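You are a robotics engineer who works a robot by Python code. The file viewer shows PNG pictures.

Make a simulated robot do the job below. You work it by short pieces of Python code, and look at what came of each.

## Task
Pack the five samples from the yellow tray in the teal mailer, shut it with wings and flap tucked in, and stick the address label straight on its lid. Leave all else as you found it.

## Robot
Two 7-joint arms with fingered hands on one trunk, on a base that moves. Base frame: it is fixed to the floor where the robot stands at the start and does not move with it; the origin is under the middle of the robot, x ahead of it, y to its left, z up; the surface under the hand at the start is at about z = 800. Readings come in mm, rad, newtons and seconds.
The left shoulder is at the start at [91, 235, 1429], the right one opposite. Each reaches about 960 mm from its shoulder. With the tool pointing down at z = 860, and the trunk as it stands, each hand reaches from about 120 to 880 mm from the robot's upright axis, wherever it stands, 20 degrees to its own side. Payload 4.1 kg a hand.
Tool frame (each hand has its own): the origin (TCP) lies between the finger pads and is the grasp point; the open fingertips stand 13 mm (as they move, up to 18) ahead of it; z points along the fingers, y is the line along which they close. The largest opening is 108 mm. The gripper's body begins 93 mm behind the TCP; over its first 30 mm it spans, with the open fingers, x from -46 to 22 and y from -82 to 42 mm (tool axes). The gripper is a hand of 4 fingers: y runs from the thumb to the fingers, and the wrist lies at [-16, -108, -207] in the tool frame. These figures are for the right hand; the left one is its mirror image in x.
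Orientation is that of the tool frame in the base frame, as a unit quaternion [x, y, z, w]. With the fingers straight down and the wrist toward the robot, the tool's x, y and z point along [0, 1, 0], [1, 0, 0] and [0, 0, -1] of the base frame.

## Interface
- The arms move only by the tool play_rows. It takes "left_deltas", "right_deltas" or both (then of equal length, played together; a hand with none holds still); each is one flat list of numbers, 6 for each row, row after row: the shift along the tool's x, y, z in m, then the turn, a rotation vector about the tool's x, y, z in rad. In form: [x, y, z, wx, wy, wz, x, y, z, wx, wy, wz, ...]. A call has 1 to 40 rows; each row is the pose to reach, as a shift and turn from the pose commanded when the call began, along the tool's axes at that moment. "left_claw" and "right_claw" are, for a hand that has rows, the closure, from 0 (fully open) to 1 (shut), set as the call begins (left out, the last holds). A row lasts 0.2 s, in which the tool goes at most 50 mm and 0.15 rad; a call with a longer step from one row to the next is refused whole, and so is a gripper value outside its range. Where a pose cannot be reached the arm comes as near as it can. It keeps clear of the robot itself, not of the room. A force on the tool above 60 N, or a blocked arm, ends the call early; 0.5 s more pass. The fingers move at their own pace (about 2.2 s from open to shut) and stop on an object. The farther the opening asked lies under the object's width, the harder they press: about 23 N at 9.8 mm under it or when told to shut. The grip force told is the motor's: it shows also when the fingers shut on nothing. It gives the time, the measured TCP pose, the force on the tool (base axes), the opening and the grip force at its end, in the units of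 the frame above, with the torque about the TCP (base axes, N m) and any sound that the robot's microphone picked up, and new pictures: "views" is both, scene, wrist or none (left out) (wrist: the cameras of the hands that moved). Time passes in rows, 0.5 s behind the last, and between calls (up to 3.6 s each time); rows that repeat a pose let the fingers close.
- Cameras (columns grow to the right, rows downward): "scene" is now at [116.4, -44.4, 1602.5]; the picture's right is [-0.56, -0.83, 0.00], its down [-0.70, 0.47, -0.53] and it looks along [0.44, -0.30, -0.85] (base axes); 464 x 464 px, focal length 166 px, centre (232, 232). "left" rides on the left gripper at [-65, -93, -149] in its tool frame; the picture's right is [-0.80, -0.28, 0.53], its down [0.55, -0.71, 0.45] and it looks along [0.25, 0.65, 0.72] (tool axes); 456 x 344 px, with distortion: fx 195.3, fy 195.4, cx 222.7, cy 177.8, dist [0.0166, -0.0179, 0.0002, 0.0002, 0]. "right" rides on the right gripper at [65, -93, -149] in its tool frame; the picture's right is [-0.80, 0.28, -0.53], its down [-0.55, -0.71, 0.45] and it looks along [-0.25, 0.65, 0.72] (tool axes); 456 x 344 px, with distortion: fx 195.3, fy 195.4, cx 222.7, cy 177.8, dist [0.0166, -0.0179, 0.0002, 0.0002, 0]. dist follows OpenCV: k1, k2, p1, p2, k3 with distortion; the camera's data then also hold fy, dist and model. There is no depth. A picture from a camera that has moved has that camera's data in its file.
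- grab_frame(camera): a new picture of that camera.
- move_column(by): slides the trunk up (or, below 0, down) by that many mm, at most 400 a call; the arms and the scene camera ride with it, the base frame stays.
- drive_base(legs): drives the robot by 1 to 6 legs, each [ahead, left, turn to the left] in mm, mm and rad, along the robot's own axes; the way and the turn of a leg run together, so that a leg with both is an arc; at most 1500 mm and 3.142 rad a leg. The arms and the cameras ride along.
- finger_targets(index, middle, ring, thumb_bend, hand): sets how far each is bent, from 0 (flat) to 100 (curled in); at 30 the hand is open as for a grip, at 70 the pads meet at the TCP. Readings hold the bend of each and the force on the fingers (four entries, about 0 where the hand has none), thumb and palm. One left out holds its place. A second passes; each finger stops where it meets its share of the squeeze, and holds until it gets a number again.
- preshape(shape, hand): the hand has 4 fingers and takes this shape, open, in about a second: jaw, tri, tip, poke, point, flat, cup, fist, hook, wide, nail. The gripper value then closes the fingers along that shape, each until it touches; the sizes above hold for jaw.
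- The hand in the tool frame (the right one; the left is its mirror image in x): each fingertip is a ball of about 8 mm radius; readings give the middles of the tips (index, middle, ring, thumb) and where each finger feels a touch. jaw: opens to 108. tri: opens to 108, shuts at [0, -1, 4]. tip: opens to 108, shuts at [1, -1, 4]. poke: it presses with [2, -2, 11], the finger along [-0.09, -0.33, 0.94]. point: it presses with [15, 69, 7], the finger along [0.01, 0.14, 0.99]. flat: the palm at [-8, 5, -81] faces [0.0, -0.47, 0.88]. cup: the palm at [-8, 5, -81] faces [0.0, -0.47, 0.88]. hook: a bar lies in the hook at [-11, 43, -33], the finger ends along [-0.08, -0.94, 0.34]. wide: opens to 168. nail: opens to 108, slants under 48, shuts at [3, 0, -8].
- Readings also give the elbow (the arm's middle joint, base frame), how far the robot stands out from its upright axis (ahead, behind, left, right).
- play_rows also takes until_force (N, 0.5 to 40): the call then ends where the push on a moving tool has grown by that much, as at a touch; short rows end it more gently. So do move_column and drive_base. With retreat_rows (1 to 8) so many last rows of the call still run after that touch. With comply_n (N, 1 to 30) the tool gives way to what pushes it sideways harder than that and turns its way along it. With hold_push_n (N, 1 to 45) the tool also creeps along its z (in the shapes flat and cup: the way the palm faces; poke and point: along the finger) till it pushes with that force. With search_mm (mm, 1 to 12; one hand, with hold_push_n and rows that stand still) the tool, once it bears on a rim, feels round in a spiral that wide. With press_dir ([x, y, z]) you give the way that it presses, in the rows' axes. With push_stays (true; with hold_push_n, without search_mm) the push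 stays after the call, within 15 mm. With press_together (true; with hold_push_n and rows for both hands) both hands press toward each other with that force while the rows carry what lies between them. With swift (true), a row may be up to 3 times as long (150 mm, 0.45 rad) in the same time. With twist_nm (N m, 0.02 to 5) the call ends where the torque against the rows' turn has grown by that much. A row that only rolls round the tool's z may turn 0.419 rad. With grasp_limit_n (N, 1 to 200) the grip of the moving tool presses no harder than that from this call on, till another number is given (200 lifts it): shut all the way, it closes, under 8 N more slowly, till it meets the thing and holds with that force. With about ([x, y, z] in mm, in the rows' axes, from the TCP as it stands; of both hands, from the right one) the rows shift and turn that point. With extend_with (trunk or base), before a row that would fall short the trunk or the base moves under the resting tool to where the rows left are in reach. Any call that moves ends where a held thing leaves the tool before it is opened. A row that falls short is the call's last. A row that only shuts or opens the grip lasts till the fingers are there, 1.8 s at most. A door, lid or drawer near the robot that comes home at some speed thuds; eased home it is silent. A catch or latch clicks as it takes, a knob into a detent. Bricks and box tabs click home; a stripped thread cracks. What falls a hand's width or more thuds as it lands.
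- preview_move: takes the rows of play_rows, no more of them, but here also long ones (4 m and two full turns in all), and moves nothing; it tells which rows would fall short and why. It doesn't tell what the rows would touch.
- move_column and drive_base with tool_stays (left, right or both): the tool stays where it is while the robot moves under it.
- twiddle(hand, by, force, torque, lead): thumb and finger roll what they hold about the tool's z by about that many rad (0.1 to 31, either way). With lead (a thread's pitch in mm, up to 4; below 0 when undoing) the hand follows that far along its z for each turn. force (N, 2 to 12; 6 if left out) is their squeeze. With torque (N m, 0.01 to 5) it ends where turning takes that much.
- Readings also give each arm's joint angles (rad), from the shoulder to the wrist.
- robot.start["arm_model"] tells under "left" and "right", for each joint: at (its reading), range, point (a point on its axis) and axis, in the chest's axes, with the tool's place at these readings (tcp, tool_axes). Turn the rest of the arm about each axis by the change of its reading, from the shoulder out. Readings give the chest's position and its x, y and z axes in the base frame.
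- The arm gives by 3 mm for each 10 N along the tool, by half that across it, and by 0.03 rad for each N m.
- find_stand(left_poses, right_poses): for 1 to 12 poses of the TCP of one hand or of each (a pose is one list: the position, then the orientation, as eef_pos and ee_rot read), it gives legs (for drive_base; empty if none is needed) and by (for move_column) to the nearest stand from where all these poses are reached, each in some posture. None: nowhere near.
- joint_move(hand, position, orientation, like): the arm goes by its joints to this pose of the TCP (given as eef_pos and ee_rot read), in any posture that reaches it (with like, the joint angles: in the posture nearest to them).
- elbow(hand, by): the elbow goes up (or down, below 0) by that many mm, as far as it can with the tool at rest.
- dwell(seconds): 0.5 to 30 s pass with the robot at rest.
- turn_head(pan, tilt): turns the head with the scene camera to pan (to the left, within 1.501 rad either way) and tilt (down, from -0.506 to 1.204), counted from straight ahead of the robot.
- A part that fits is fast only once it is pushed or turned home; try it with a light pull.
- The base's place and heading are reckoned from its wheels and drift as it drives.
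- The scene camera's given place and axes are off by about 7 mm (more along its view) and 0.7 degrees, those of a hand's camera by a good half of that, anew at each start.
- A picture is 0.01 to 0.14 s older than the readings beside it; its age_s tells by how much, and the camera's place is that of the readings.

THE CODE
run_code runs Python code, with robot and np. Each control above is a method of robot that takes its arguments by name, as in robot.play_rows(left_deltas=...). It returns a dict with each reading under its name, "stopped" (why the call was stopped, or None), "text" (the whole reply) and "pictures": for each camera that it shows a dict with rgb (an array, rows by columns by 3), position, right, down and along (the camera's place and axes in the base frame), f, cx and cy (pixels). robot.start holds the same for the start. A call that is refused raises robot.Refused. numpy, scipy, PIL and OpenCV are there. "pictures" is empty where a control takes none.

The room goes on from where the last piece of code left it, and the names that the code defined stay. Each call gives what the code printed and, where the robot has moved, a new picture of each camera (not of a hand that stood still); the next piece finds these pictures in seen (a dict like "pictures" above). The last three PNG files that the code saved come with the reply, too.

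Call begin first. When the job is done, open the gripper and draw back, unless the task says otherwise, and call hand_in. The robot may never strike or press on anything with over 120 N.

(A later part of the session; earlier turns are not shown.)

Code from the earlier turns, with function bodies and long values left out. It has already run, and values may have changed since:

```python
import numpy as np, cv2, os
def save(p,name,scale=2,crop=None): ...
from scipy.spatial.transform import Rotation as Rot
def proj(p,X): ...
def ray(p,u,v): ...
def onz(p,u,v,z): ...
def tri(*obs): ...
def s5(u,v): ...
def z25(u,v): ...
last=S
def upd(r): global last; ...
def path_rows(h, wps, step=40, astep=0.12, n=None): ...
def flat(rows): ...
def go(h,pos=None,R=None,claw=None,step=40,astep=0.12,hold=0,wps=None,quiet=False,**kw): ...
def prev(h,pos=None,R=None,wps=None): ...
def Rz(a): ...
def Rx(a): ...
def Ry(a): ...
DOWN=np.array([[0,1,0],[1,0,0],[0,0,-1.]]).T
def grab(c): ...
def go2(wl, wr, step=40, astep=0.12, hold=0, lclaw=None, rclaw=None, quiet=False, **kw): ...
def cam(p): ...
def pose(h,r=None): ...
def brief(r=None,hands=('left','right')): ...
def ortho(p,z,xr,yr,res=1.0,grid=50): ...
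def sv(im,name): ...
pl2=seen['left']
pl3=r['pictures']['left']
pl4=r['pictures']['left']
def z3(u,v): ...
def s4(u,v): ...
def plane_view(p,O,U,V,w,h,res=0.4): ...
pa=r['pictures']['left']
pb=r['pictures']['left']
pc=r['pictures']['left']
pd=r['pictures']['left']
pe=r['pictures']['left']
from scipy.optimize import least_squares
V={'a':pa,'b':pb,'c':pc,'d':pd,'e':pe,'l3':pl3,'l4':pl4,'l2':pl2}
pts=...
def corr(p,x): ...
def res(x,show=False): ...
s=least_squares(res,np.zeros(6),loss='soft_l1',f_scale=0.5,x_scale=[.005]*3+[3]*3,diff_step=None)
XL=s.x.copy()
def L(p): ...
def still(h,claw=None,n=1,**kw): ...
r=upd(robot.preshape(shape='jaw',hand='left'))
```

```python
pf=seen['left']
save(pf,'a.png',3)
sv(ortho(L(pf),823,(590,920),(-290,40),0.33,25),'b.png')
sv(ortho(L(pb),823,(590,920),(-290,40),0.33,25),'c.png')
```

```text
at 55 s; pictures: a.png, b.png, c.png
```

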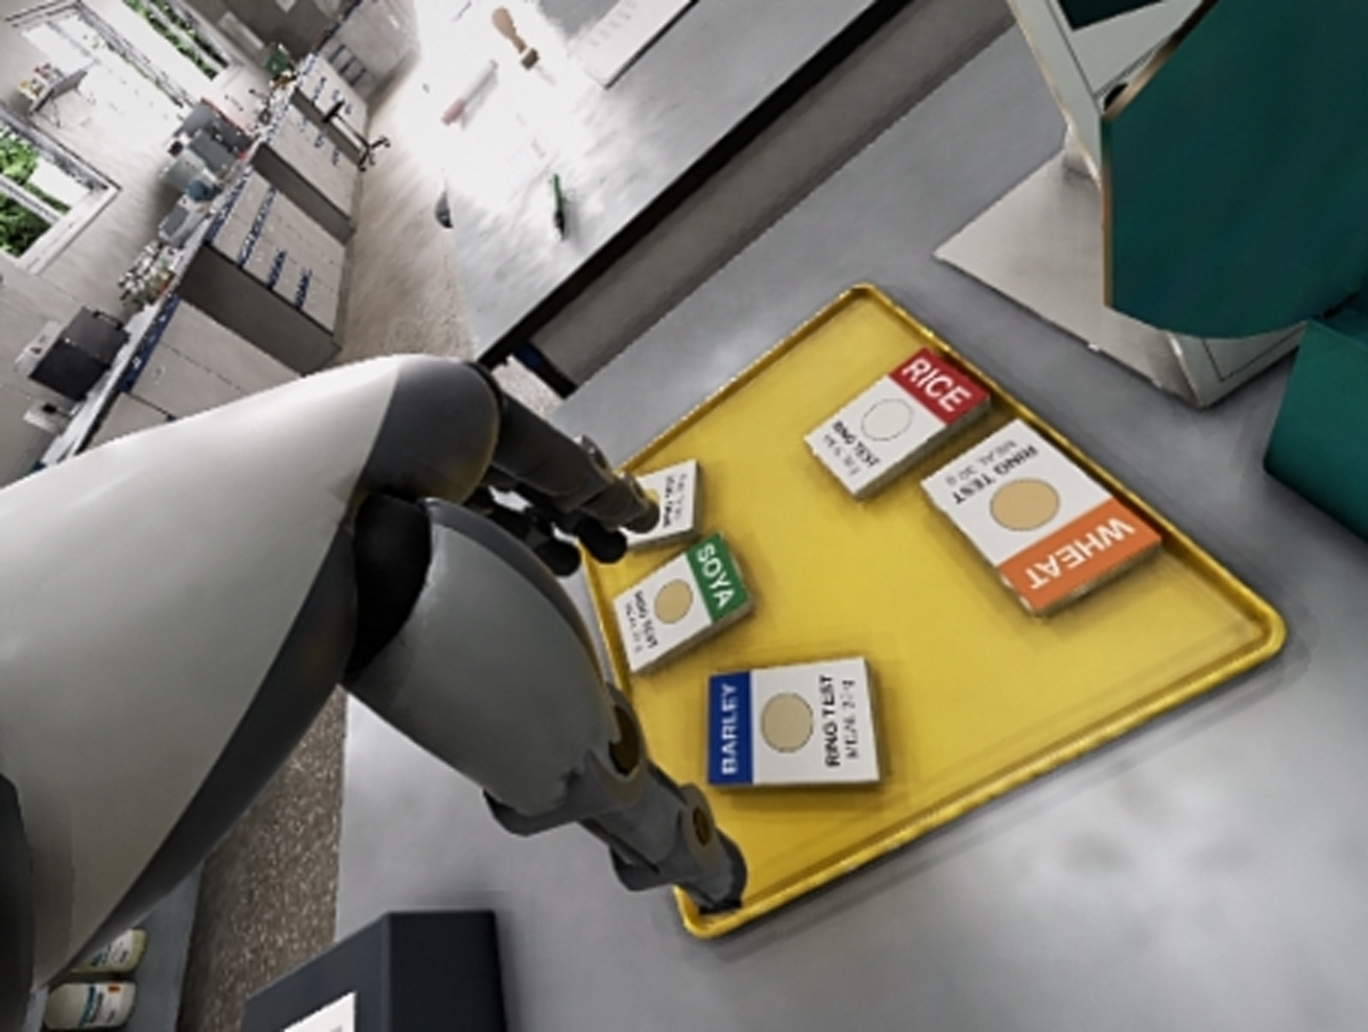

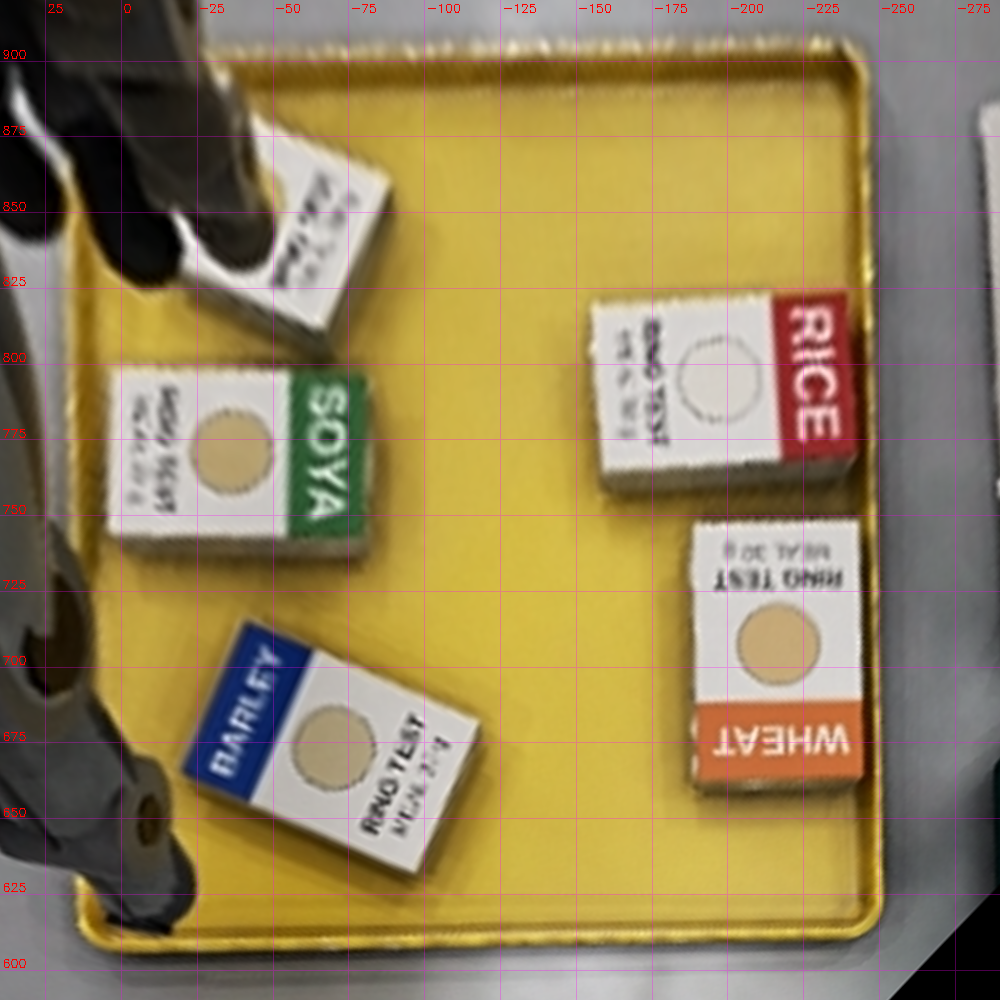

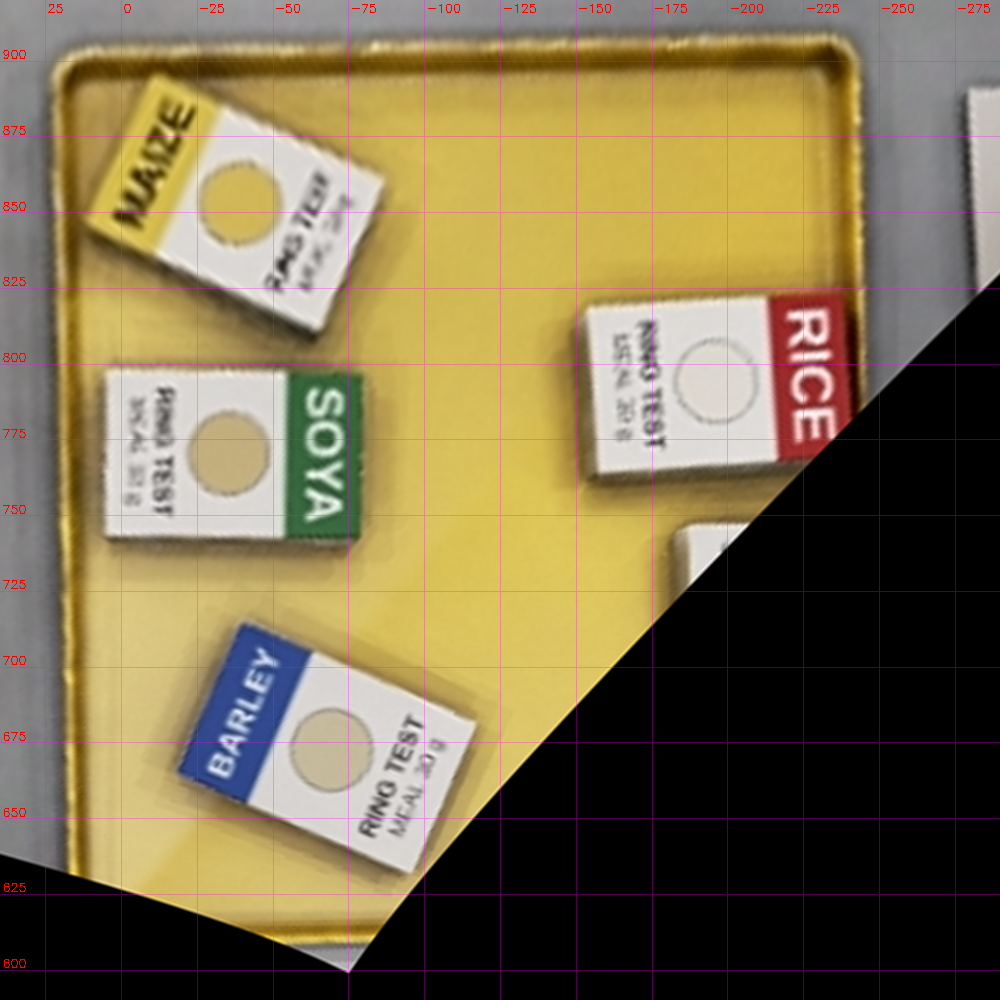

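```python
r=upd(robot.preshape(shape='tri',hand='left'))
r=go('left',[673,-69.5,860],Rz(-23)@DOWN,claw=0.25,hold=2,views='wrist')
save(r['pictures']['left'],'a.png',2.5)
r=go('left',[673,-69.5,812],Rz(-23)@DOWN,step=3,until_force=3,views='wrist')
save(r['pictures']['left'],'b.png',2.5)
print(r['text'])
```

```text
t 57.1 stopped: None
  left [674.3 -70.5 858.8] y [ 0.92 -0.39 -0.  ] z [-0.    0.01 -1.  ] F [-0.   0.1 -0.4] open 81.9 grip 0.1 ff [0.0, 0.0, 0.0, 0.0, 0.0, 0.0]
t 61.1 stopped: stopped in row 16 (left hand): the force on the tool changed by as much as was asked; the commanded pose now lies on the row's line, as far along as the tool got
  left [673.4 -70.  816.8] y [ 0.92 -0.39  0.  ] z [-0. -0. -1.] F [-0.4 -0.2  1.5] open 81.9 grip 0.0 ff [0.1, 1.0, 0.0, 0.1, 0.0, 0.1]
   left_touch [None, [13.1, 48.1, 13.4], None, None]
t: 61.1
left_eef_pos: [590.2, -331.7, 816.8]
left_ee_rot: [0.928, 0.371, -0.002, 0.001]
left_wrist_force: [-0.4, 0.0, 1.5]
left_ft_torque: [-0.04, -0.05, 0.01]
left_opening: 81.9
left_grip_force: 0.0
left_shape: tri
left_bend: [40.0, 40.0, 95.0, 40.0]
left_finger forces: [0.1, 1.0, 0.0, 0.1, 0.0, 0.1]
left_fingertips: [[-9.0, 47.5, 5.1], [9.3, 48.5, 3.7], [27.5, -7.2, -60.1], [5.6, -48.4, 3.3]]
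left_touch: [-, [13.1, 48.1, 13.4], -, -]
left_joint angles: [0.808, 0.785, -1.609, 1.232, 0.314, -0.271, 1.216]
left_elbow: [358.5, -24.3, 1229.9]
right_eef_pos: [179.2, -798.7, 1169.0]
right_ee_rot: [0.836, 0.549, -0.001, -0.002]
right_wrist_force: [0.2, 0.7, -0.3]
right_ft_torque: [-0.02, 0.02, 0.0]
right_opening: 107.9
right_grip_force: 0.1
right_shape: jaw
right_bend: [30.0, 30.0, 30.0, 30.0]
right_finger forces: [0.1, 0.0, 0.0, 0.0, 0.0, 0.0]
right_fingertips: [[9.6, 61.1, 3.5], [-10.0, 61.2, 4.3], [-28.3, 62.8, 0.4], [-6.9, -60.3, 2.1]]
right_joint angles: [-0.867, 2.321, 0.262, 2.429, 0.307, -0.648, 2.012]
right_elbow: [-156.0, -878.1, 1607.0]
left joints allow a turn about the tool's z of: [1.047, -2.269]
trunk travel left (down, up): [-920.0, 20.0]
robot x, y, heading: [-135.6, -305.9, -0.413]
stands out: [753.0, 289.0, 532.0, 622.0]
chest position: [-128.3, -306.3, 1413.7]
chest axes: [[0.9181, -0.3964, -0.0036], [0.3964, 0.9181, 0.0004], [0.0031, -0.0017, 1.0]]
head pan, tilt: [0.002, 0.85]
stopped in row 16 (left hand): the force on the tool changed by as much as was asked; the commanded pose now lies on the row's line, as far along as the tool got
at 61 s; pictures: scene, left, a.png, b.png
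```

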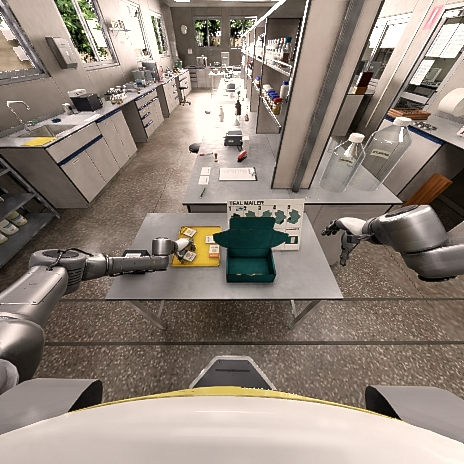

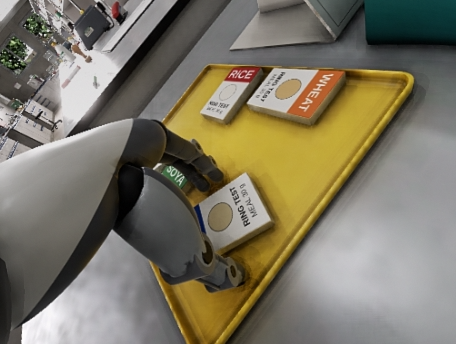

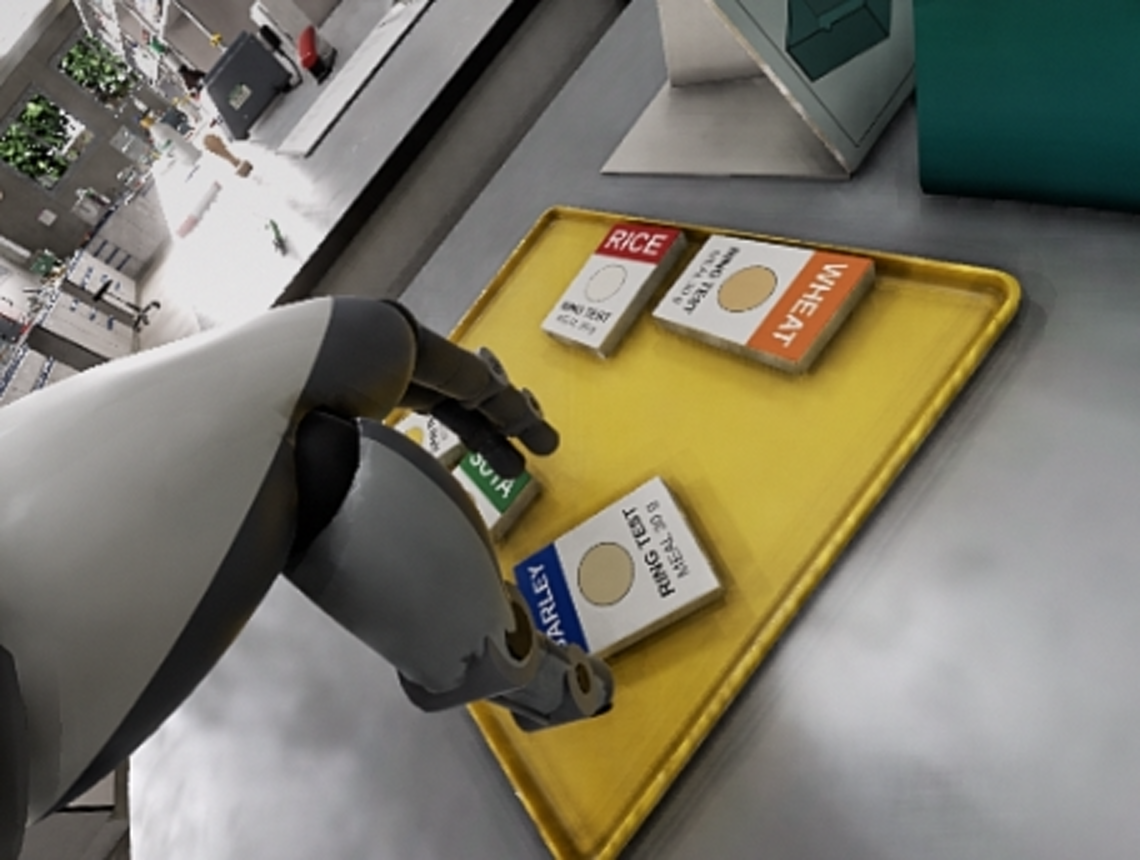

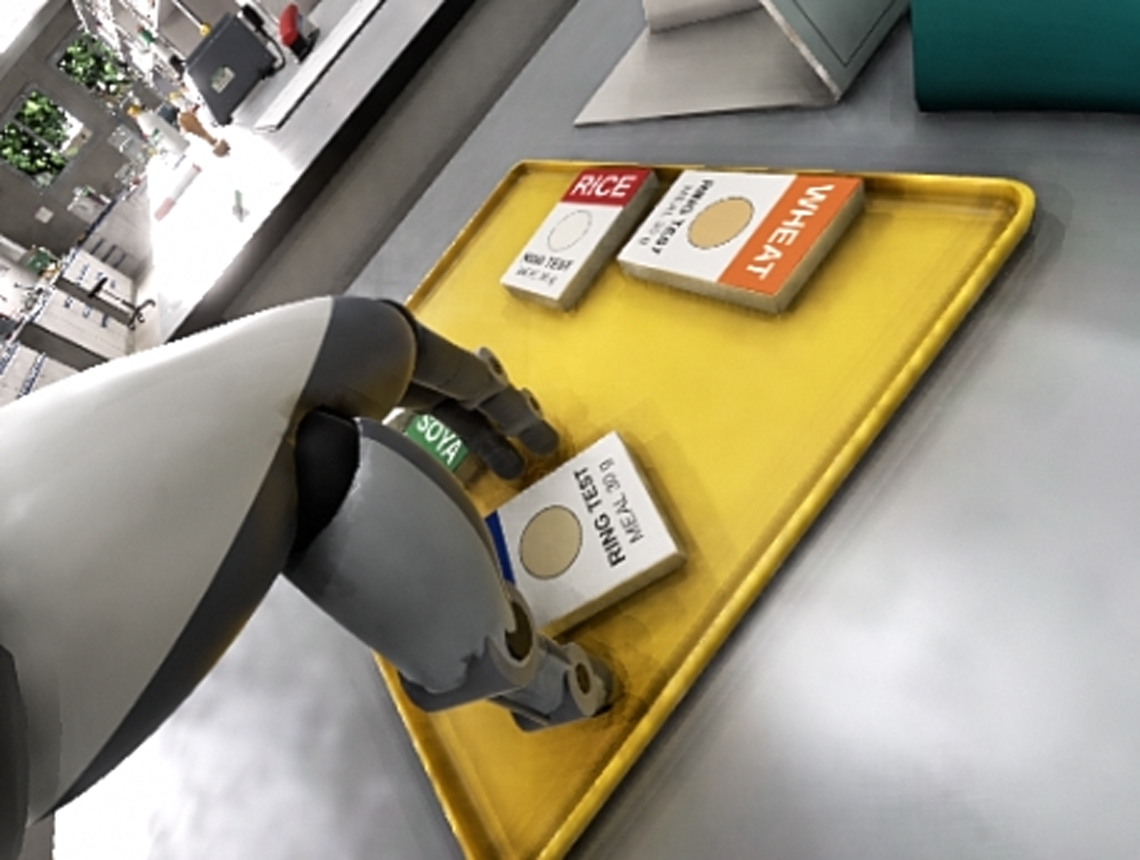

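```python
pg=seen['left']
print('wheat c',tri((L(pg),*z25(719,221)),(L(pf),*z3(1024,504)),(L(pa),*z3(1205,386))))
print('wheat corner top',tri((L(pg),*z25(775,294)),(L(pf),*z3(1037,608))), 'bottom',onz(L(pg),*z25(780,312),804))
print('barley c',tri((L(pg),*z25(550,541)),(L(pf),*z3(787,722)),(L(pb),*z3(1194,828))))
r=go('left',[673,-69.5,818.5],Rz(-23)@DOWN)
r=still('left',1.0,6,grasp_limit_n=8); brief(r,('left',))
r=go('left',[673,-69.5,870],Rz(-23)@DOWN,step=10,views='wrist')
save(r['pictures']['left'],'a.png',2.5)
```

```text
wheat c (array([ 707.958, -216.81 ,  823.002]), [0.9, 0.8, 0.7])
wheat corner top (array([ 664.527, -191.399,  820.523]), [0.5, 0.5]) bottom [ 669.336 -194.914  804.   ]
barley c (array([672.493, -70.237, 824.122]), [0.4, 0.5, 0.5])
t 61.7 stopped: None
  left [672.3 -70.1 818.1] y [ 0.92 -0.39 -0.  ] z [ 0.    0.01 -1.  ] F [0.1 0.1 0.7] open 82.4 grip 0.0 ff [0.1, 0.0, 0.0, 0.0, 0.0, 0.0]
t 64.2 stopped: None
  left [672.2 -69.9 818.2] y [ 0.92 -0.39 -0.  ] z [-0.    0.01 -1.  ] F [0.8 0.2 0.3] open 50.0 grip 8.0 ff [2.8, 4.6, 0.1, 0.0, 7.3, 0.1]
   left_touch [[-9.9, 26.3, 3.8], [9.3, 25.0, 4.2], None, [2.2, -29.5, 3.7]]
t 65.8 stopped: None
  left [673.3 -69.1 869.9] y [ 0.92 -0.39  0.  ] z [ 0. -0. -1.] F [ 0.   0.  -0.2] open 49.6 grip 8.0 ff [2.9, 4.5, 0.0, 0.0, 7.3, 0.0]
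   left_touch [[-9.8, 26.2, 3.4], [9.1, 25.6, 4.2], None, [3.3, -28.8, 3.9]]
at 66 s; pictures: scene, left, a.png
```

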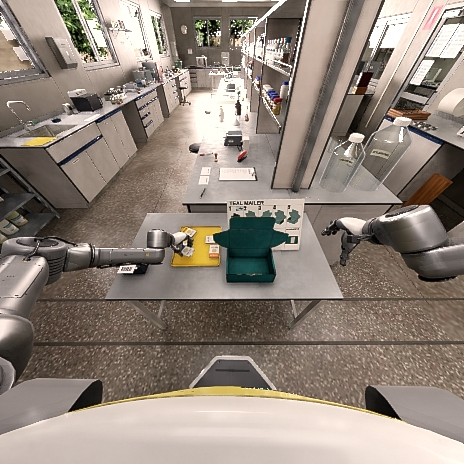

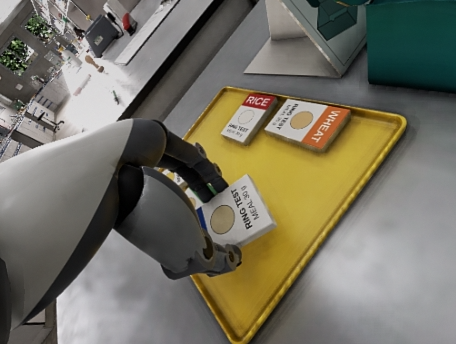

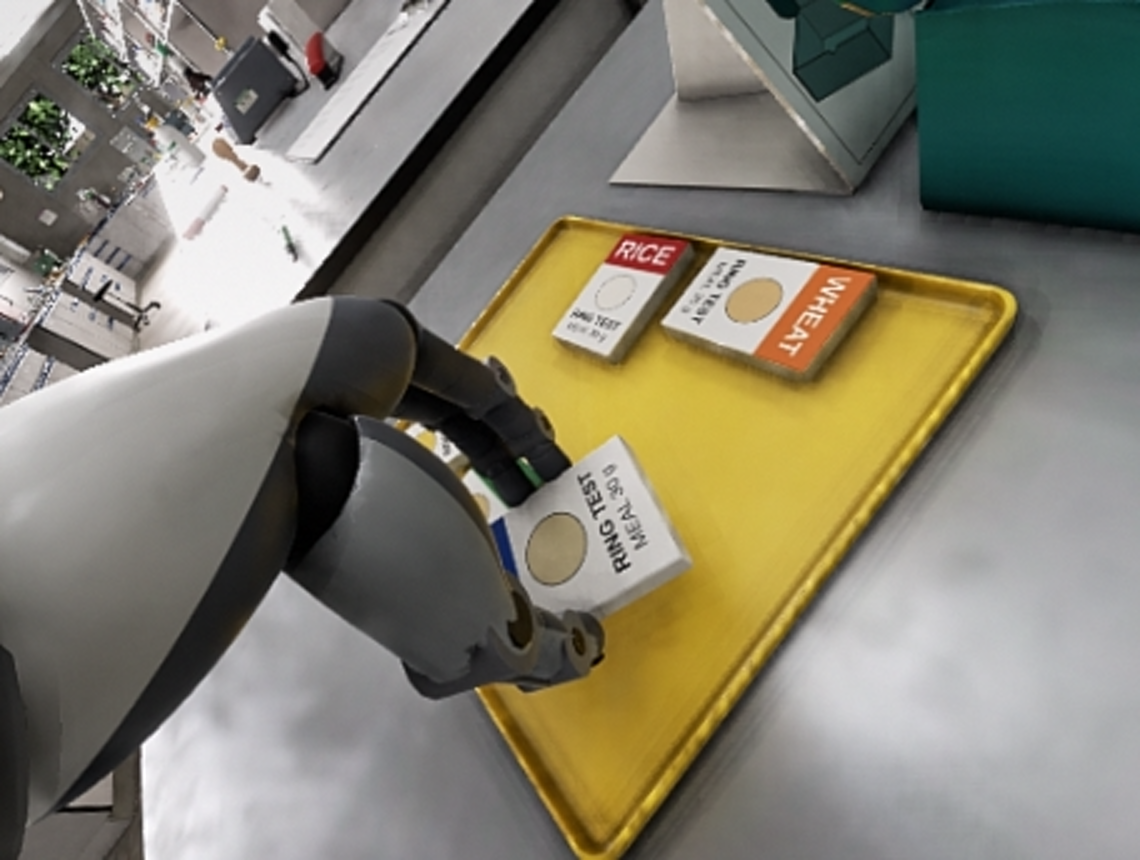

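```python
RB=Rz(1)@DOWN
r=go('left',wps=[([600,-100,950],Rz(-10)@DOWN),([585,-200,955],RB),([590,-416,955],RB),([600,-416,905],RB)],step=30,views='wrist')
ph=r['pictures']['left']
save(ph,'a.png',2.5); print(r['left_elbow'],r['left_joint angles'])
```

```text
t 70.5 stopped: None
  left [ 601.7 -415.2  904.4] y [1.   0.02 0.  ] z [ 0.  0. -1.] F [ 0.1  0.6 -0.9] open 49.8 grip 8.0 ff [2.8, 4.7, 0.0, 0.0, 7.4, 0.0]
   left_touch [[-8.7, 26.2, 4.9], [9.4, 25.5, 3.7], None, [2.5, -28.7, 3.8]]
[329.8, -232.0, 1191.4] [0.944, 0.234, -1.55, 1.457, 0.279, -1.306, 1.738]
at 71 s; pictures: scene, left, a.png
```

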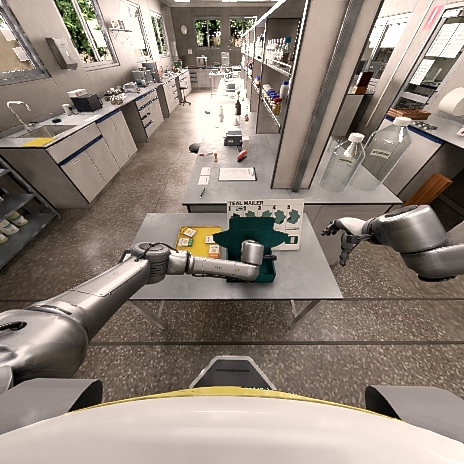

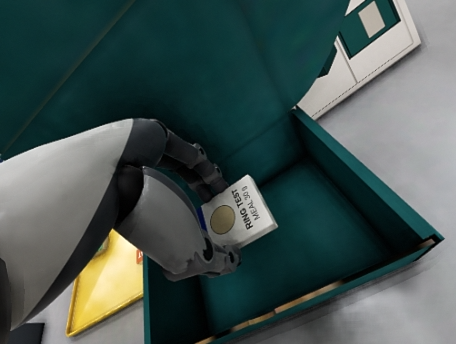

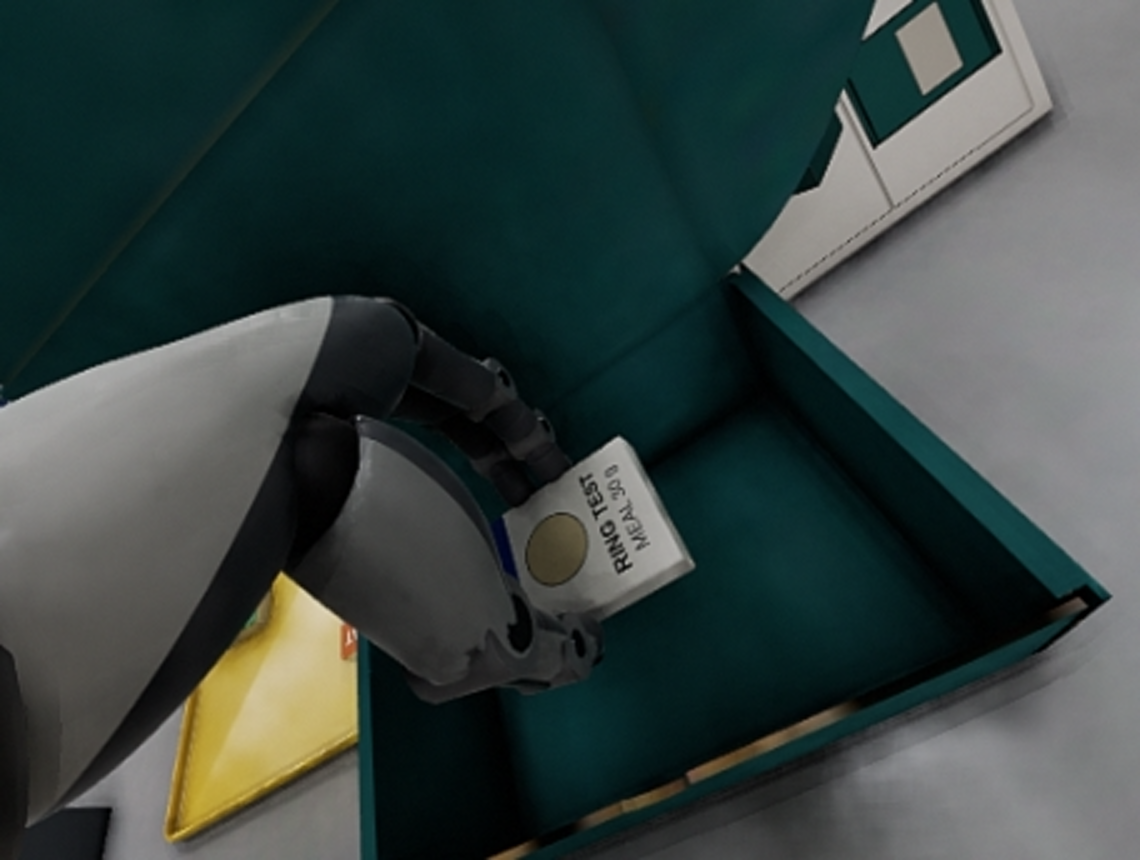

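```python
r=go('left',[603,-416,812],RB,step=5,until_force=2.5,views='wrist')
save(r['pictures']['left'],'a.png',2)
zp=pose('left')[0][2]
if zp<826:
    r=still('left',0.38,4); brief(r,('left',))
    r=go('left',wps=[([602,-416,860],RB),([595,-416,955],RB)],step=15,views='wrist')
    save(r['pictures']['left'],'b.png',2)
```

```text
t 75.0 stopped: stopped in row 19 (left hand): the force on the tool changed by as much as was asked; the commanded pose now lies on the row's line, as far along as the tool got
  left [ 604.1 -418.4  818.5] y [ 1.    0.02 -0.  ] z [-0.  0. -1.] F [ 0.5  0.  -0.7] open 49.7 grip 7.5 ff [2.9, 5.2, 0.1, 0.0, 8.2, 0.1]
   left_touch [[-9.1, 26.3, 5.2], [10.4, 25.7, 3.8], None, [2.8, -29.6, 3.1]]
t 77.0 stopped: None
  left [ 602.4 -418.5  818. ] y [1.   0.02 0.  ] z [ 0.  0. -1.] F [-0.2 -0.6 -1.4] open 67.0 grip 0.0 ff [0.1, 0.0, 0.0, 0.1, 0.1, 0.1]
t 79.6 stopped: None
  left [ 595.8 -413.7  954.7] y [1.   0.02 0.  ] z [ 0.  0. -1.] F [0.5 0.2 0. ] open 67.0 grip 0.0 ff [0.1, 0.0, 0.1, 0.1, 0.0, 0.1]
at 80 s; pictures: scene, left, a.png, b.png
```

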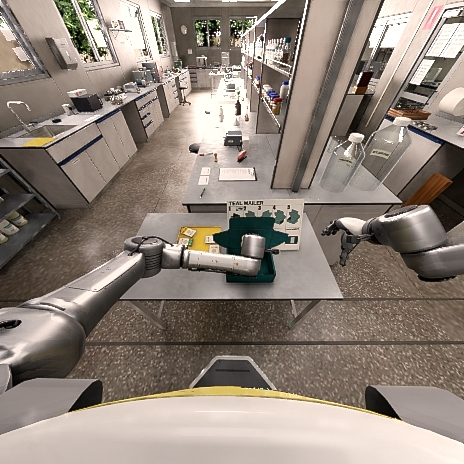

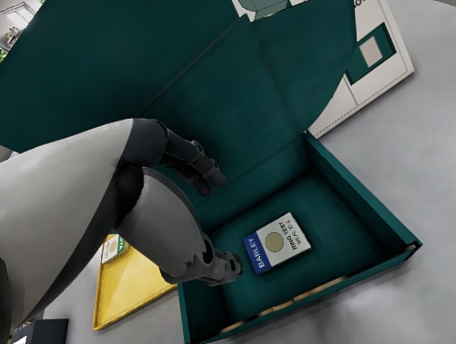

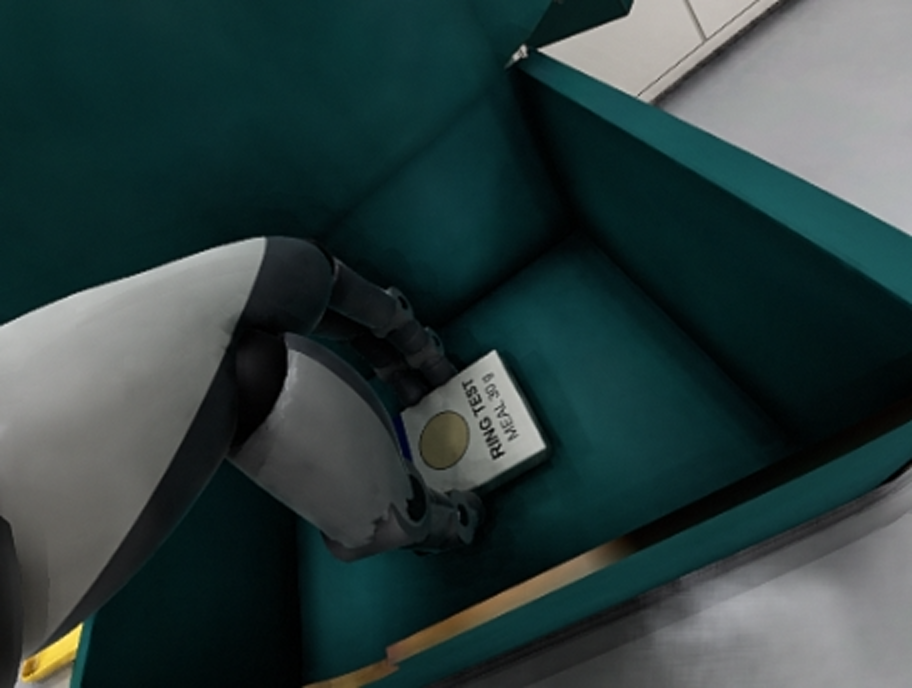

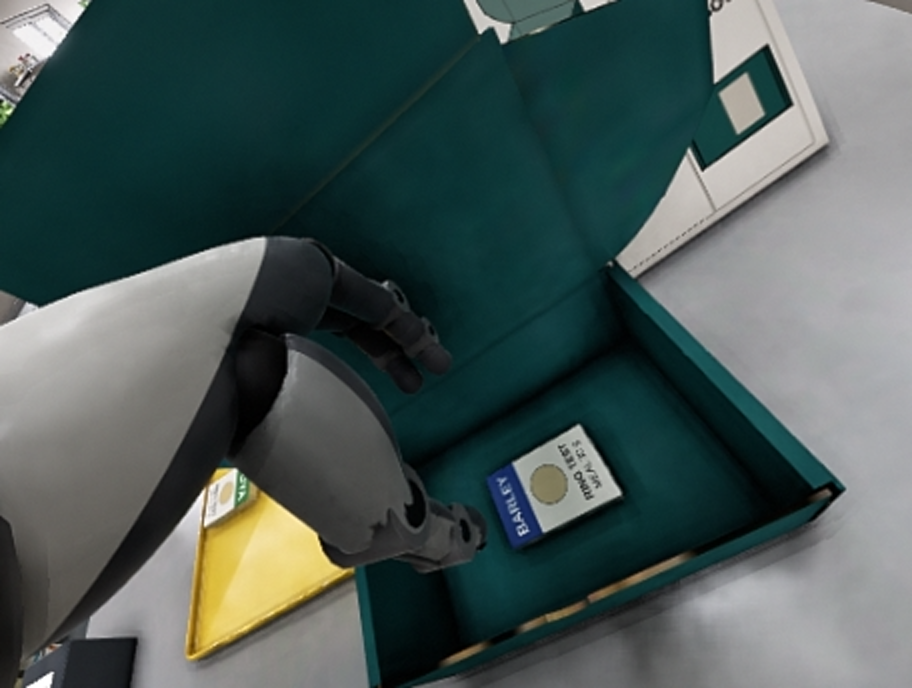

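```python
r=go('left',wps=[([585,-200,960],RB),([640,-60,1010],RB)],step=35)
r=upd(robot.move_column(by=-100)); brief()
Rs=Rz(-1)@DOWN
r=go('left',wps=[([760,-30,900],Rs),([768,-29,845],Rs)],claw=0.35,step=25,hold=1,views='wrist')
p=r['pictures']['left']; save(p,'a.png',2.5)
print(r['left_fingertips'])
```

```text
t 82.9 stopped: None
  left [ 638.8  -59.4 1007.8] y [ 1.    0.02 -0.01] z [-0.01 -0.01 -1.  ] F [-0.8 -0.7  0.1] open 67.0 grip 0.1 ff [0.0, 0.1, 0.0, 0.0, 0.0, 0.0]
t 84.7 stopped: None
  left [637.3 -60.1 908.3] y [ 1.    0.02 -0.  ] z [-0.   -0.01 -1.  ] F [-0.2  0.4  0. ] open 67.0 grip 0.0 ff [0.0, 0.1, 0.0, 0.0, 0.0, 0.1]
  right [ 479.7 -661.8 1067.4] y [ 1. -0. -0.] z [-0.  0. -1.] F [-1.3 -0.1  0. ] open 107.9 grip 0.1 ff [0.0, 0.0, 0.0, 0.0, 0.0, 0.0]
t 87.2 stopped: None
  left [768.3 -29.4 845.5] y [ 1.   -0.02  0.  ] z [ 0.   -0.01 -1.  ] F [0.3 0.3 0.1] open 69.5 grip 0.1 ff [0.0, 0.0, 0.0, 0.1, 0.0, 0.0]
[[-8.5, 42.2, 4.4], [9.8, 43.3, 4.5], [26.4, -7.7, -59.5], [5.3, -43.2, 3.4]]
at 87 s; pictures: scene, right, left, a.png
```

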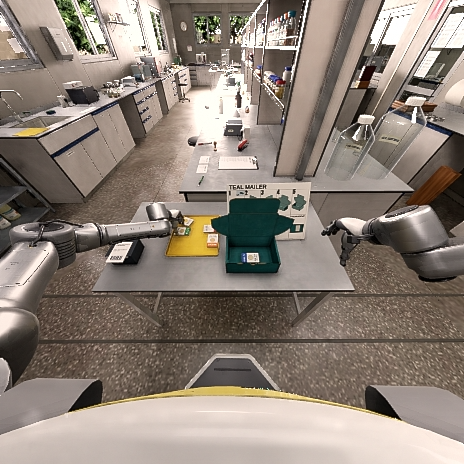

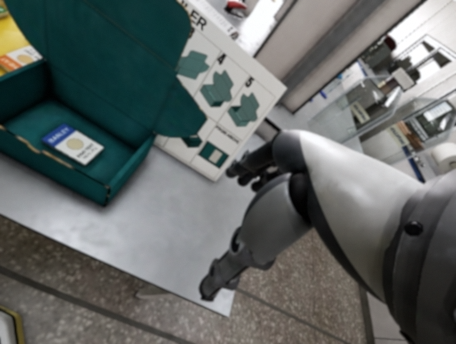

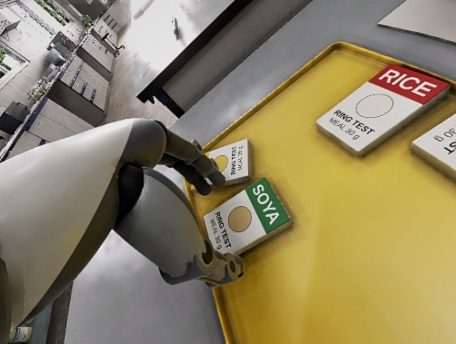

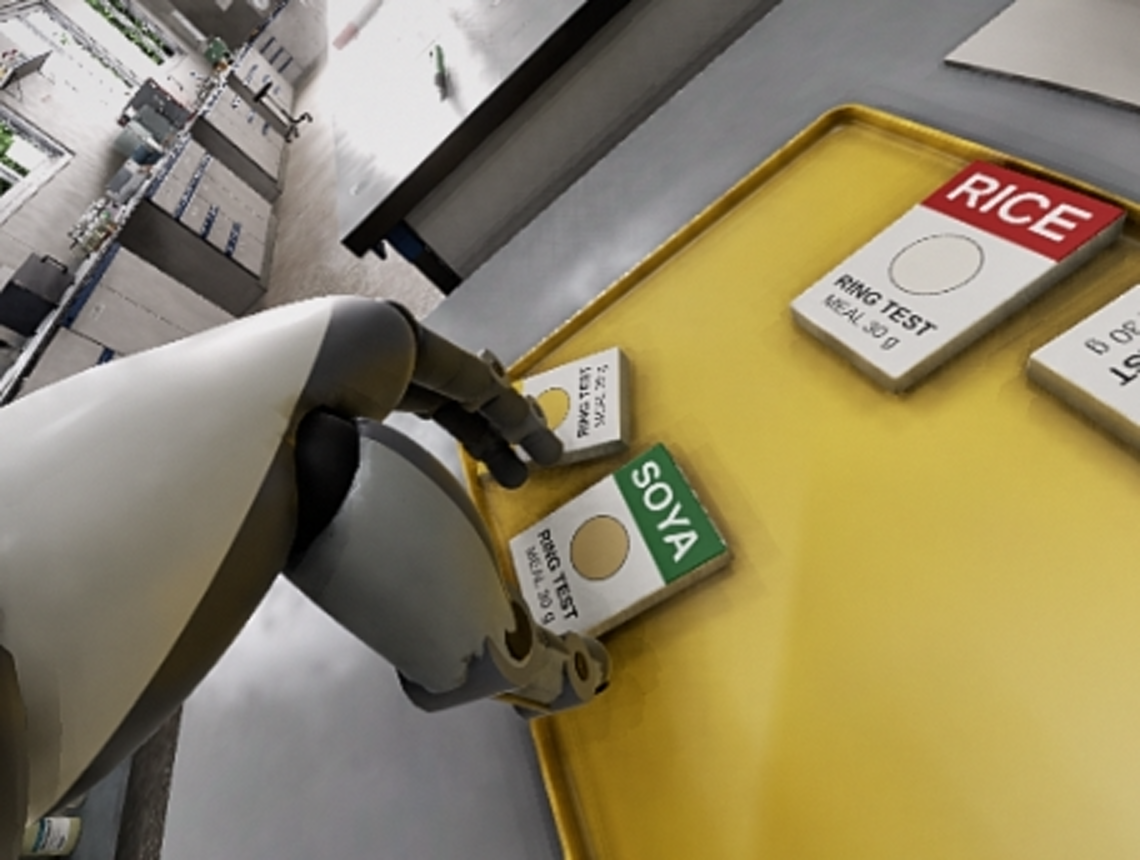

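```python
def tips(h,r=None):
    r=r or last; P,R=pose(h,r); return P+np.array(r[h+'_fingertips'])@R.T
print('tips px raw',(proj(p,tips('left'))+.5)*2.5-.5); print('tips px corr',(proj(L(p),tips('left'))+.5)*2.5-.5)
r=go('left',[768,-29,818.5],Rs,step=3,until_force=3)
if pose('left')[0][2]<821.5:
    r=still('left',1.0,5,grasp_limit_n=8); brief(r,('left',))
    r=go('left',[768,-29,870],Rs,step=10,views='wrist')
    save(r['pictures']['left'],'a.png',2)
```

```text
tips px raw [[552.84  453.289]
 [519.782 473.917]
 [387.351 546.127]
 [589.606 662.32 ]]
tips px corr [[553.615 456.482]
 [520.523 477.215]
 [388.25  554.965]
 [592.198 668.434]]
t 89.6 stopped: None
  left [769.7 -29.7 818.7] y [ 1.   -0.02  0.  ] z [ 0.  0. -1.] F [ 0.2 -0.  -0.2] open 69.5 grip 0.0 ff [0.0, 0.0, 0.1, 0.0, 0.0, 0.1]
t 92.1 stopped: None
  left [769.6 -29.6 818.8] y [ 1.   -0.02 -0.  ] z [-0.  0. -1.] F [0.4 0.1 0.2] open 49.9 grip 8.2 ff [3.9, 3.7, 0.0, 0.0, 7.5, 0.1]
   left_touch [[-10.0, 26.9, 4.7], [11.5, 26.7, 4.5], None, [3.2, -27.6, 2.5]]
t 93.8 stopped: None
  left [768.7 -30.5 870.6] y [ 1.   -0.02  0.  ] z [ 0.  0. -1.] F [-0.5  0.6 -0.8] open 50.3 grip 8.0 ff [4.0, 3.7, 0.1, 0.0, 7.6, 0.0]
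   left_touch [[-9.4, 27.0, 4.4], [10.2, 26.8, 3.9], None, [2.9, -28.2, 2.8]]
at 94 s; pictures: scene, left, a.png
```

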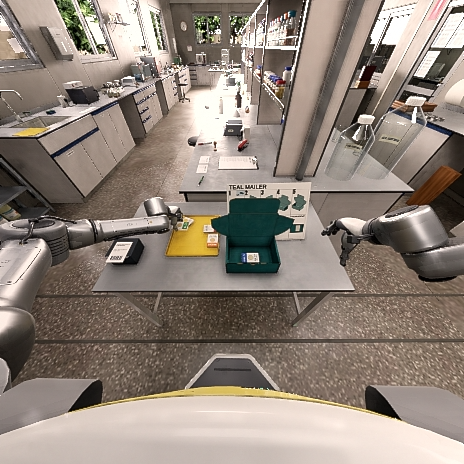

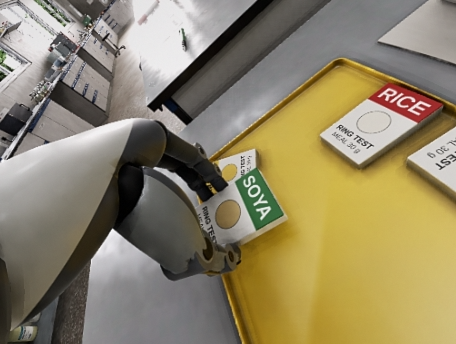

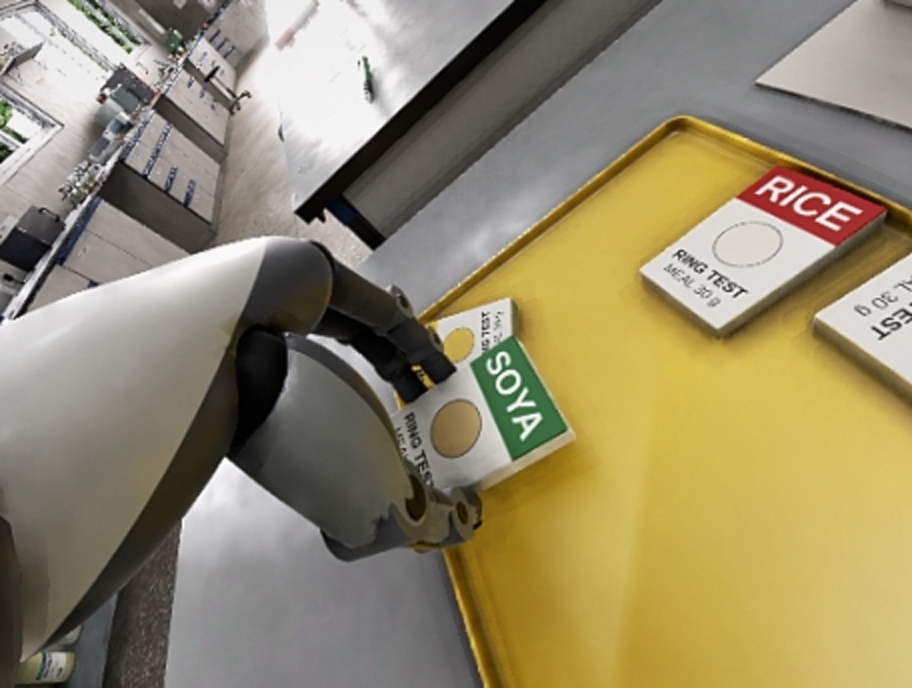

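```python
def place(y,zexp,x=603,R=RB,openc=0.38,via=None):
    go('left',wps=(via or [])+[([600,-120,950],R),([585,-200,955],R),([590,y,955],R),([x,y,905],R),([x,y,zexp+18],R)],step=35,hold=1)
    r=go('left',[x,y,zexp-6],R,step=2.5,until_force=2.5)
    z=pose('left')[0][2]
    if z>zexp+8: print('touch too high'); return
    r=still('left',openc,4)
    r=go('left',wps=[([x-1,y,z+30],R),([590,y,965],R)],step=18,views='wrist')
    save(r['pictures']['left'],'a.png',2); return z
print(place(-410,830))
```

```text
t 99.3 stopped: None
  left [ 603.2 -407.8  845.4] y [ 1.    0.02 -0.  ] z [-0.  0. -1.] F [ 0.1  1.2 -0.9] open 50.2 grip 7.6 ff [3.2, 3.8, 0.0, 0.1, 7.1, 0.0]
   left_touch [[-9.2, 26.8, 5.3], [10.3, 26.7, 4.2], None, [3.3, -28.0, 2.7]]
t 101.7 stopped: stopped in row 9 (left hand): the force on the tool changed by as much as was asked; the commanded pose now lies on the row's line, as far along as the tool got
  left [ 603.  -412.2  829.1] y [ 1.    0.02 -0.  ] z [-0.  0. -1.] F [-0.4 -0.3  1.1] open 51.0 grip 8.5 ff [3.7, 3.4, 0.0, 0.1, 7.6, 0.0]
   left_touch [[-8.9, 27.6, 3.8], [9.6, 27.0, 4.6], None, [3.2, -28.0, 2.6]]
t 105.7 stopped: None
  left [ 588.6 -407.4  964.8] y [1.   0.02 0.  ] z [ 0. -0. -1.] F [0.2 0.2 0.6] open 66.7 grip 0.1 ff [0.0, 0.0, 0.1, 0.0, 0.0, 0.0]
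829.0999999999999
at 106 s; pictures: scene, left, a.png
```

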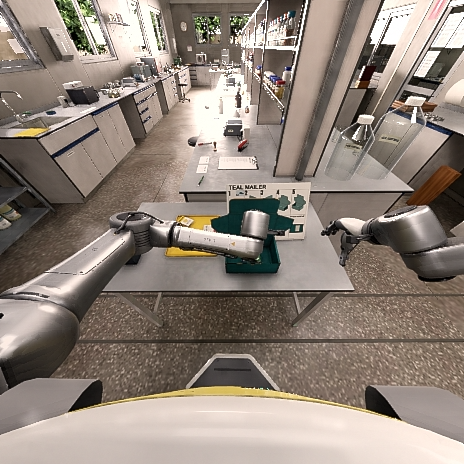

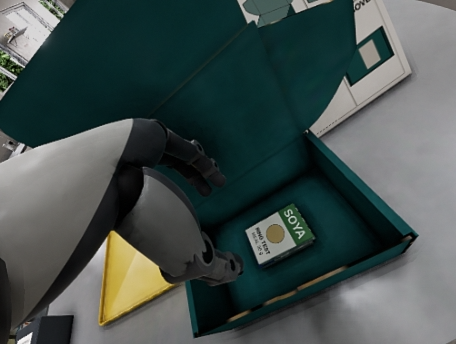

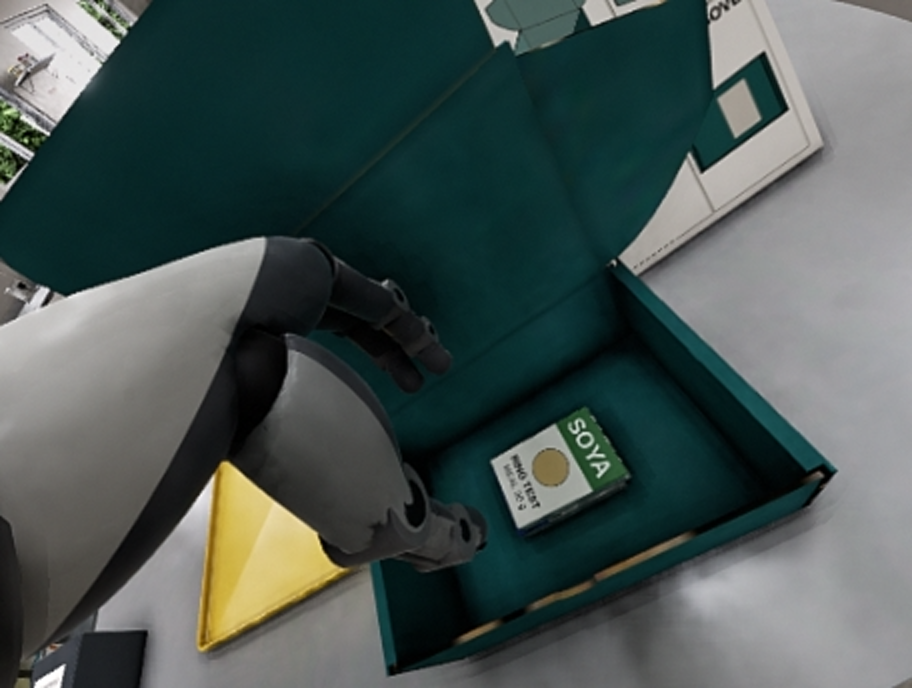

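```python
Rm=Rz(-26)@DOWN
r=go('left',wps=[([585,-200,965],RB),([680,-60,940],Rz(-10)@DOWN),([840,-48,890],Rm),([845,-48,845],Rm)],claw=0.35,step=35,hold=1,views='wrist')
save(r['pictures']['left'],'b.png',2)
r=go('left',[845,-48,818.5],Rm,step=3,until_force=3)
if pose('left')[0][2]<821.5:
    r=still('left',1.0,5,grasp_limit_n=8); brief(r,('left',))
    r=go('left',[843,-48,870],Rm,step=10,views='wrist')
    save(r['pictures']['left'],'a.png',2)
```

```text
t 110.1 stopped: None
  left [846.6 -49.8 843.9] y [ 0.9  -0.44  0.  ] z [-0.   -0.01 -1.  ] F [0.6 0.5 0.7] open 69.9 grip 0.0 ff [0.1, 0.0, 0.0, 0.0, 0.0, 0.0]
t 111.3 stopped: None
  left [845.6 -50.8 836.2] y [ 0.9  -0.44  0.  ] z [-0. -0. -1.] F [-0.4 -0.7  0.4] open 69.9 grip 0.0 ff [0.0, 0.1, 0.0, 0.1, 0.1, 0.0]
at 111 s; pictures: scene, left, b.png
```

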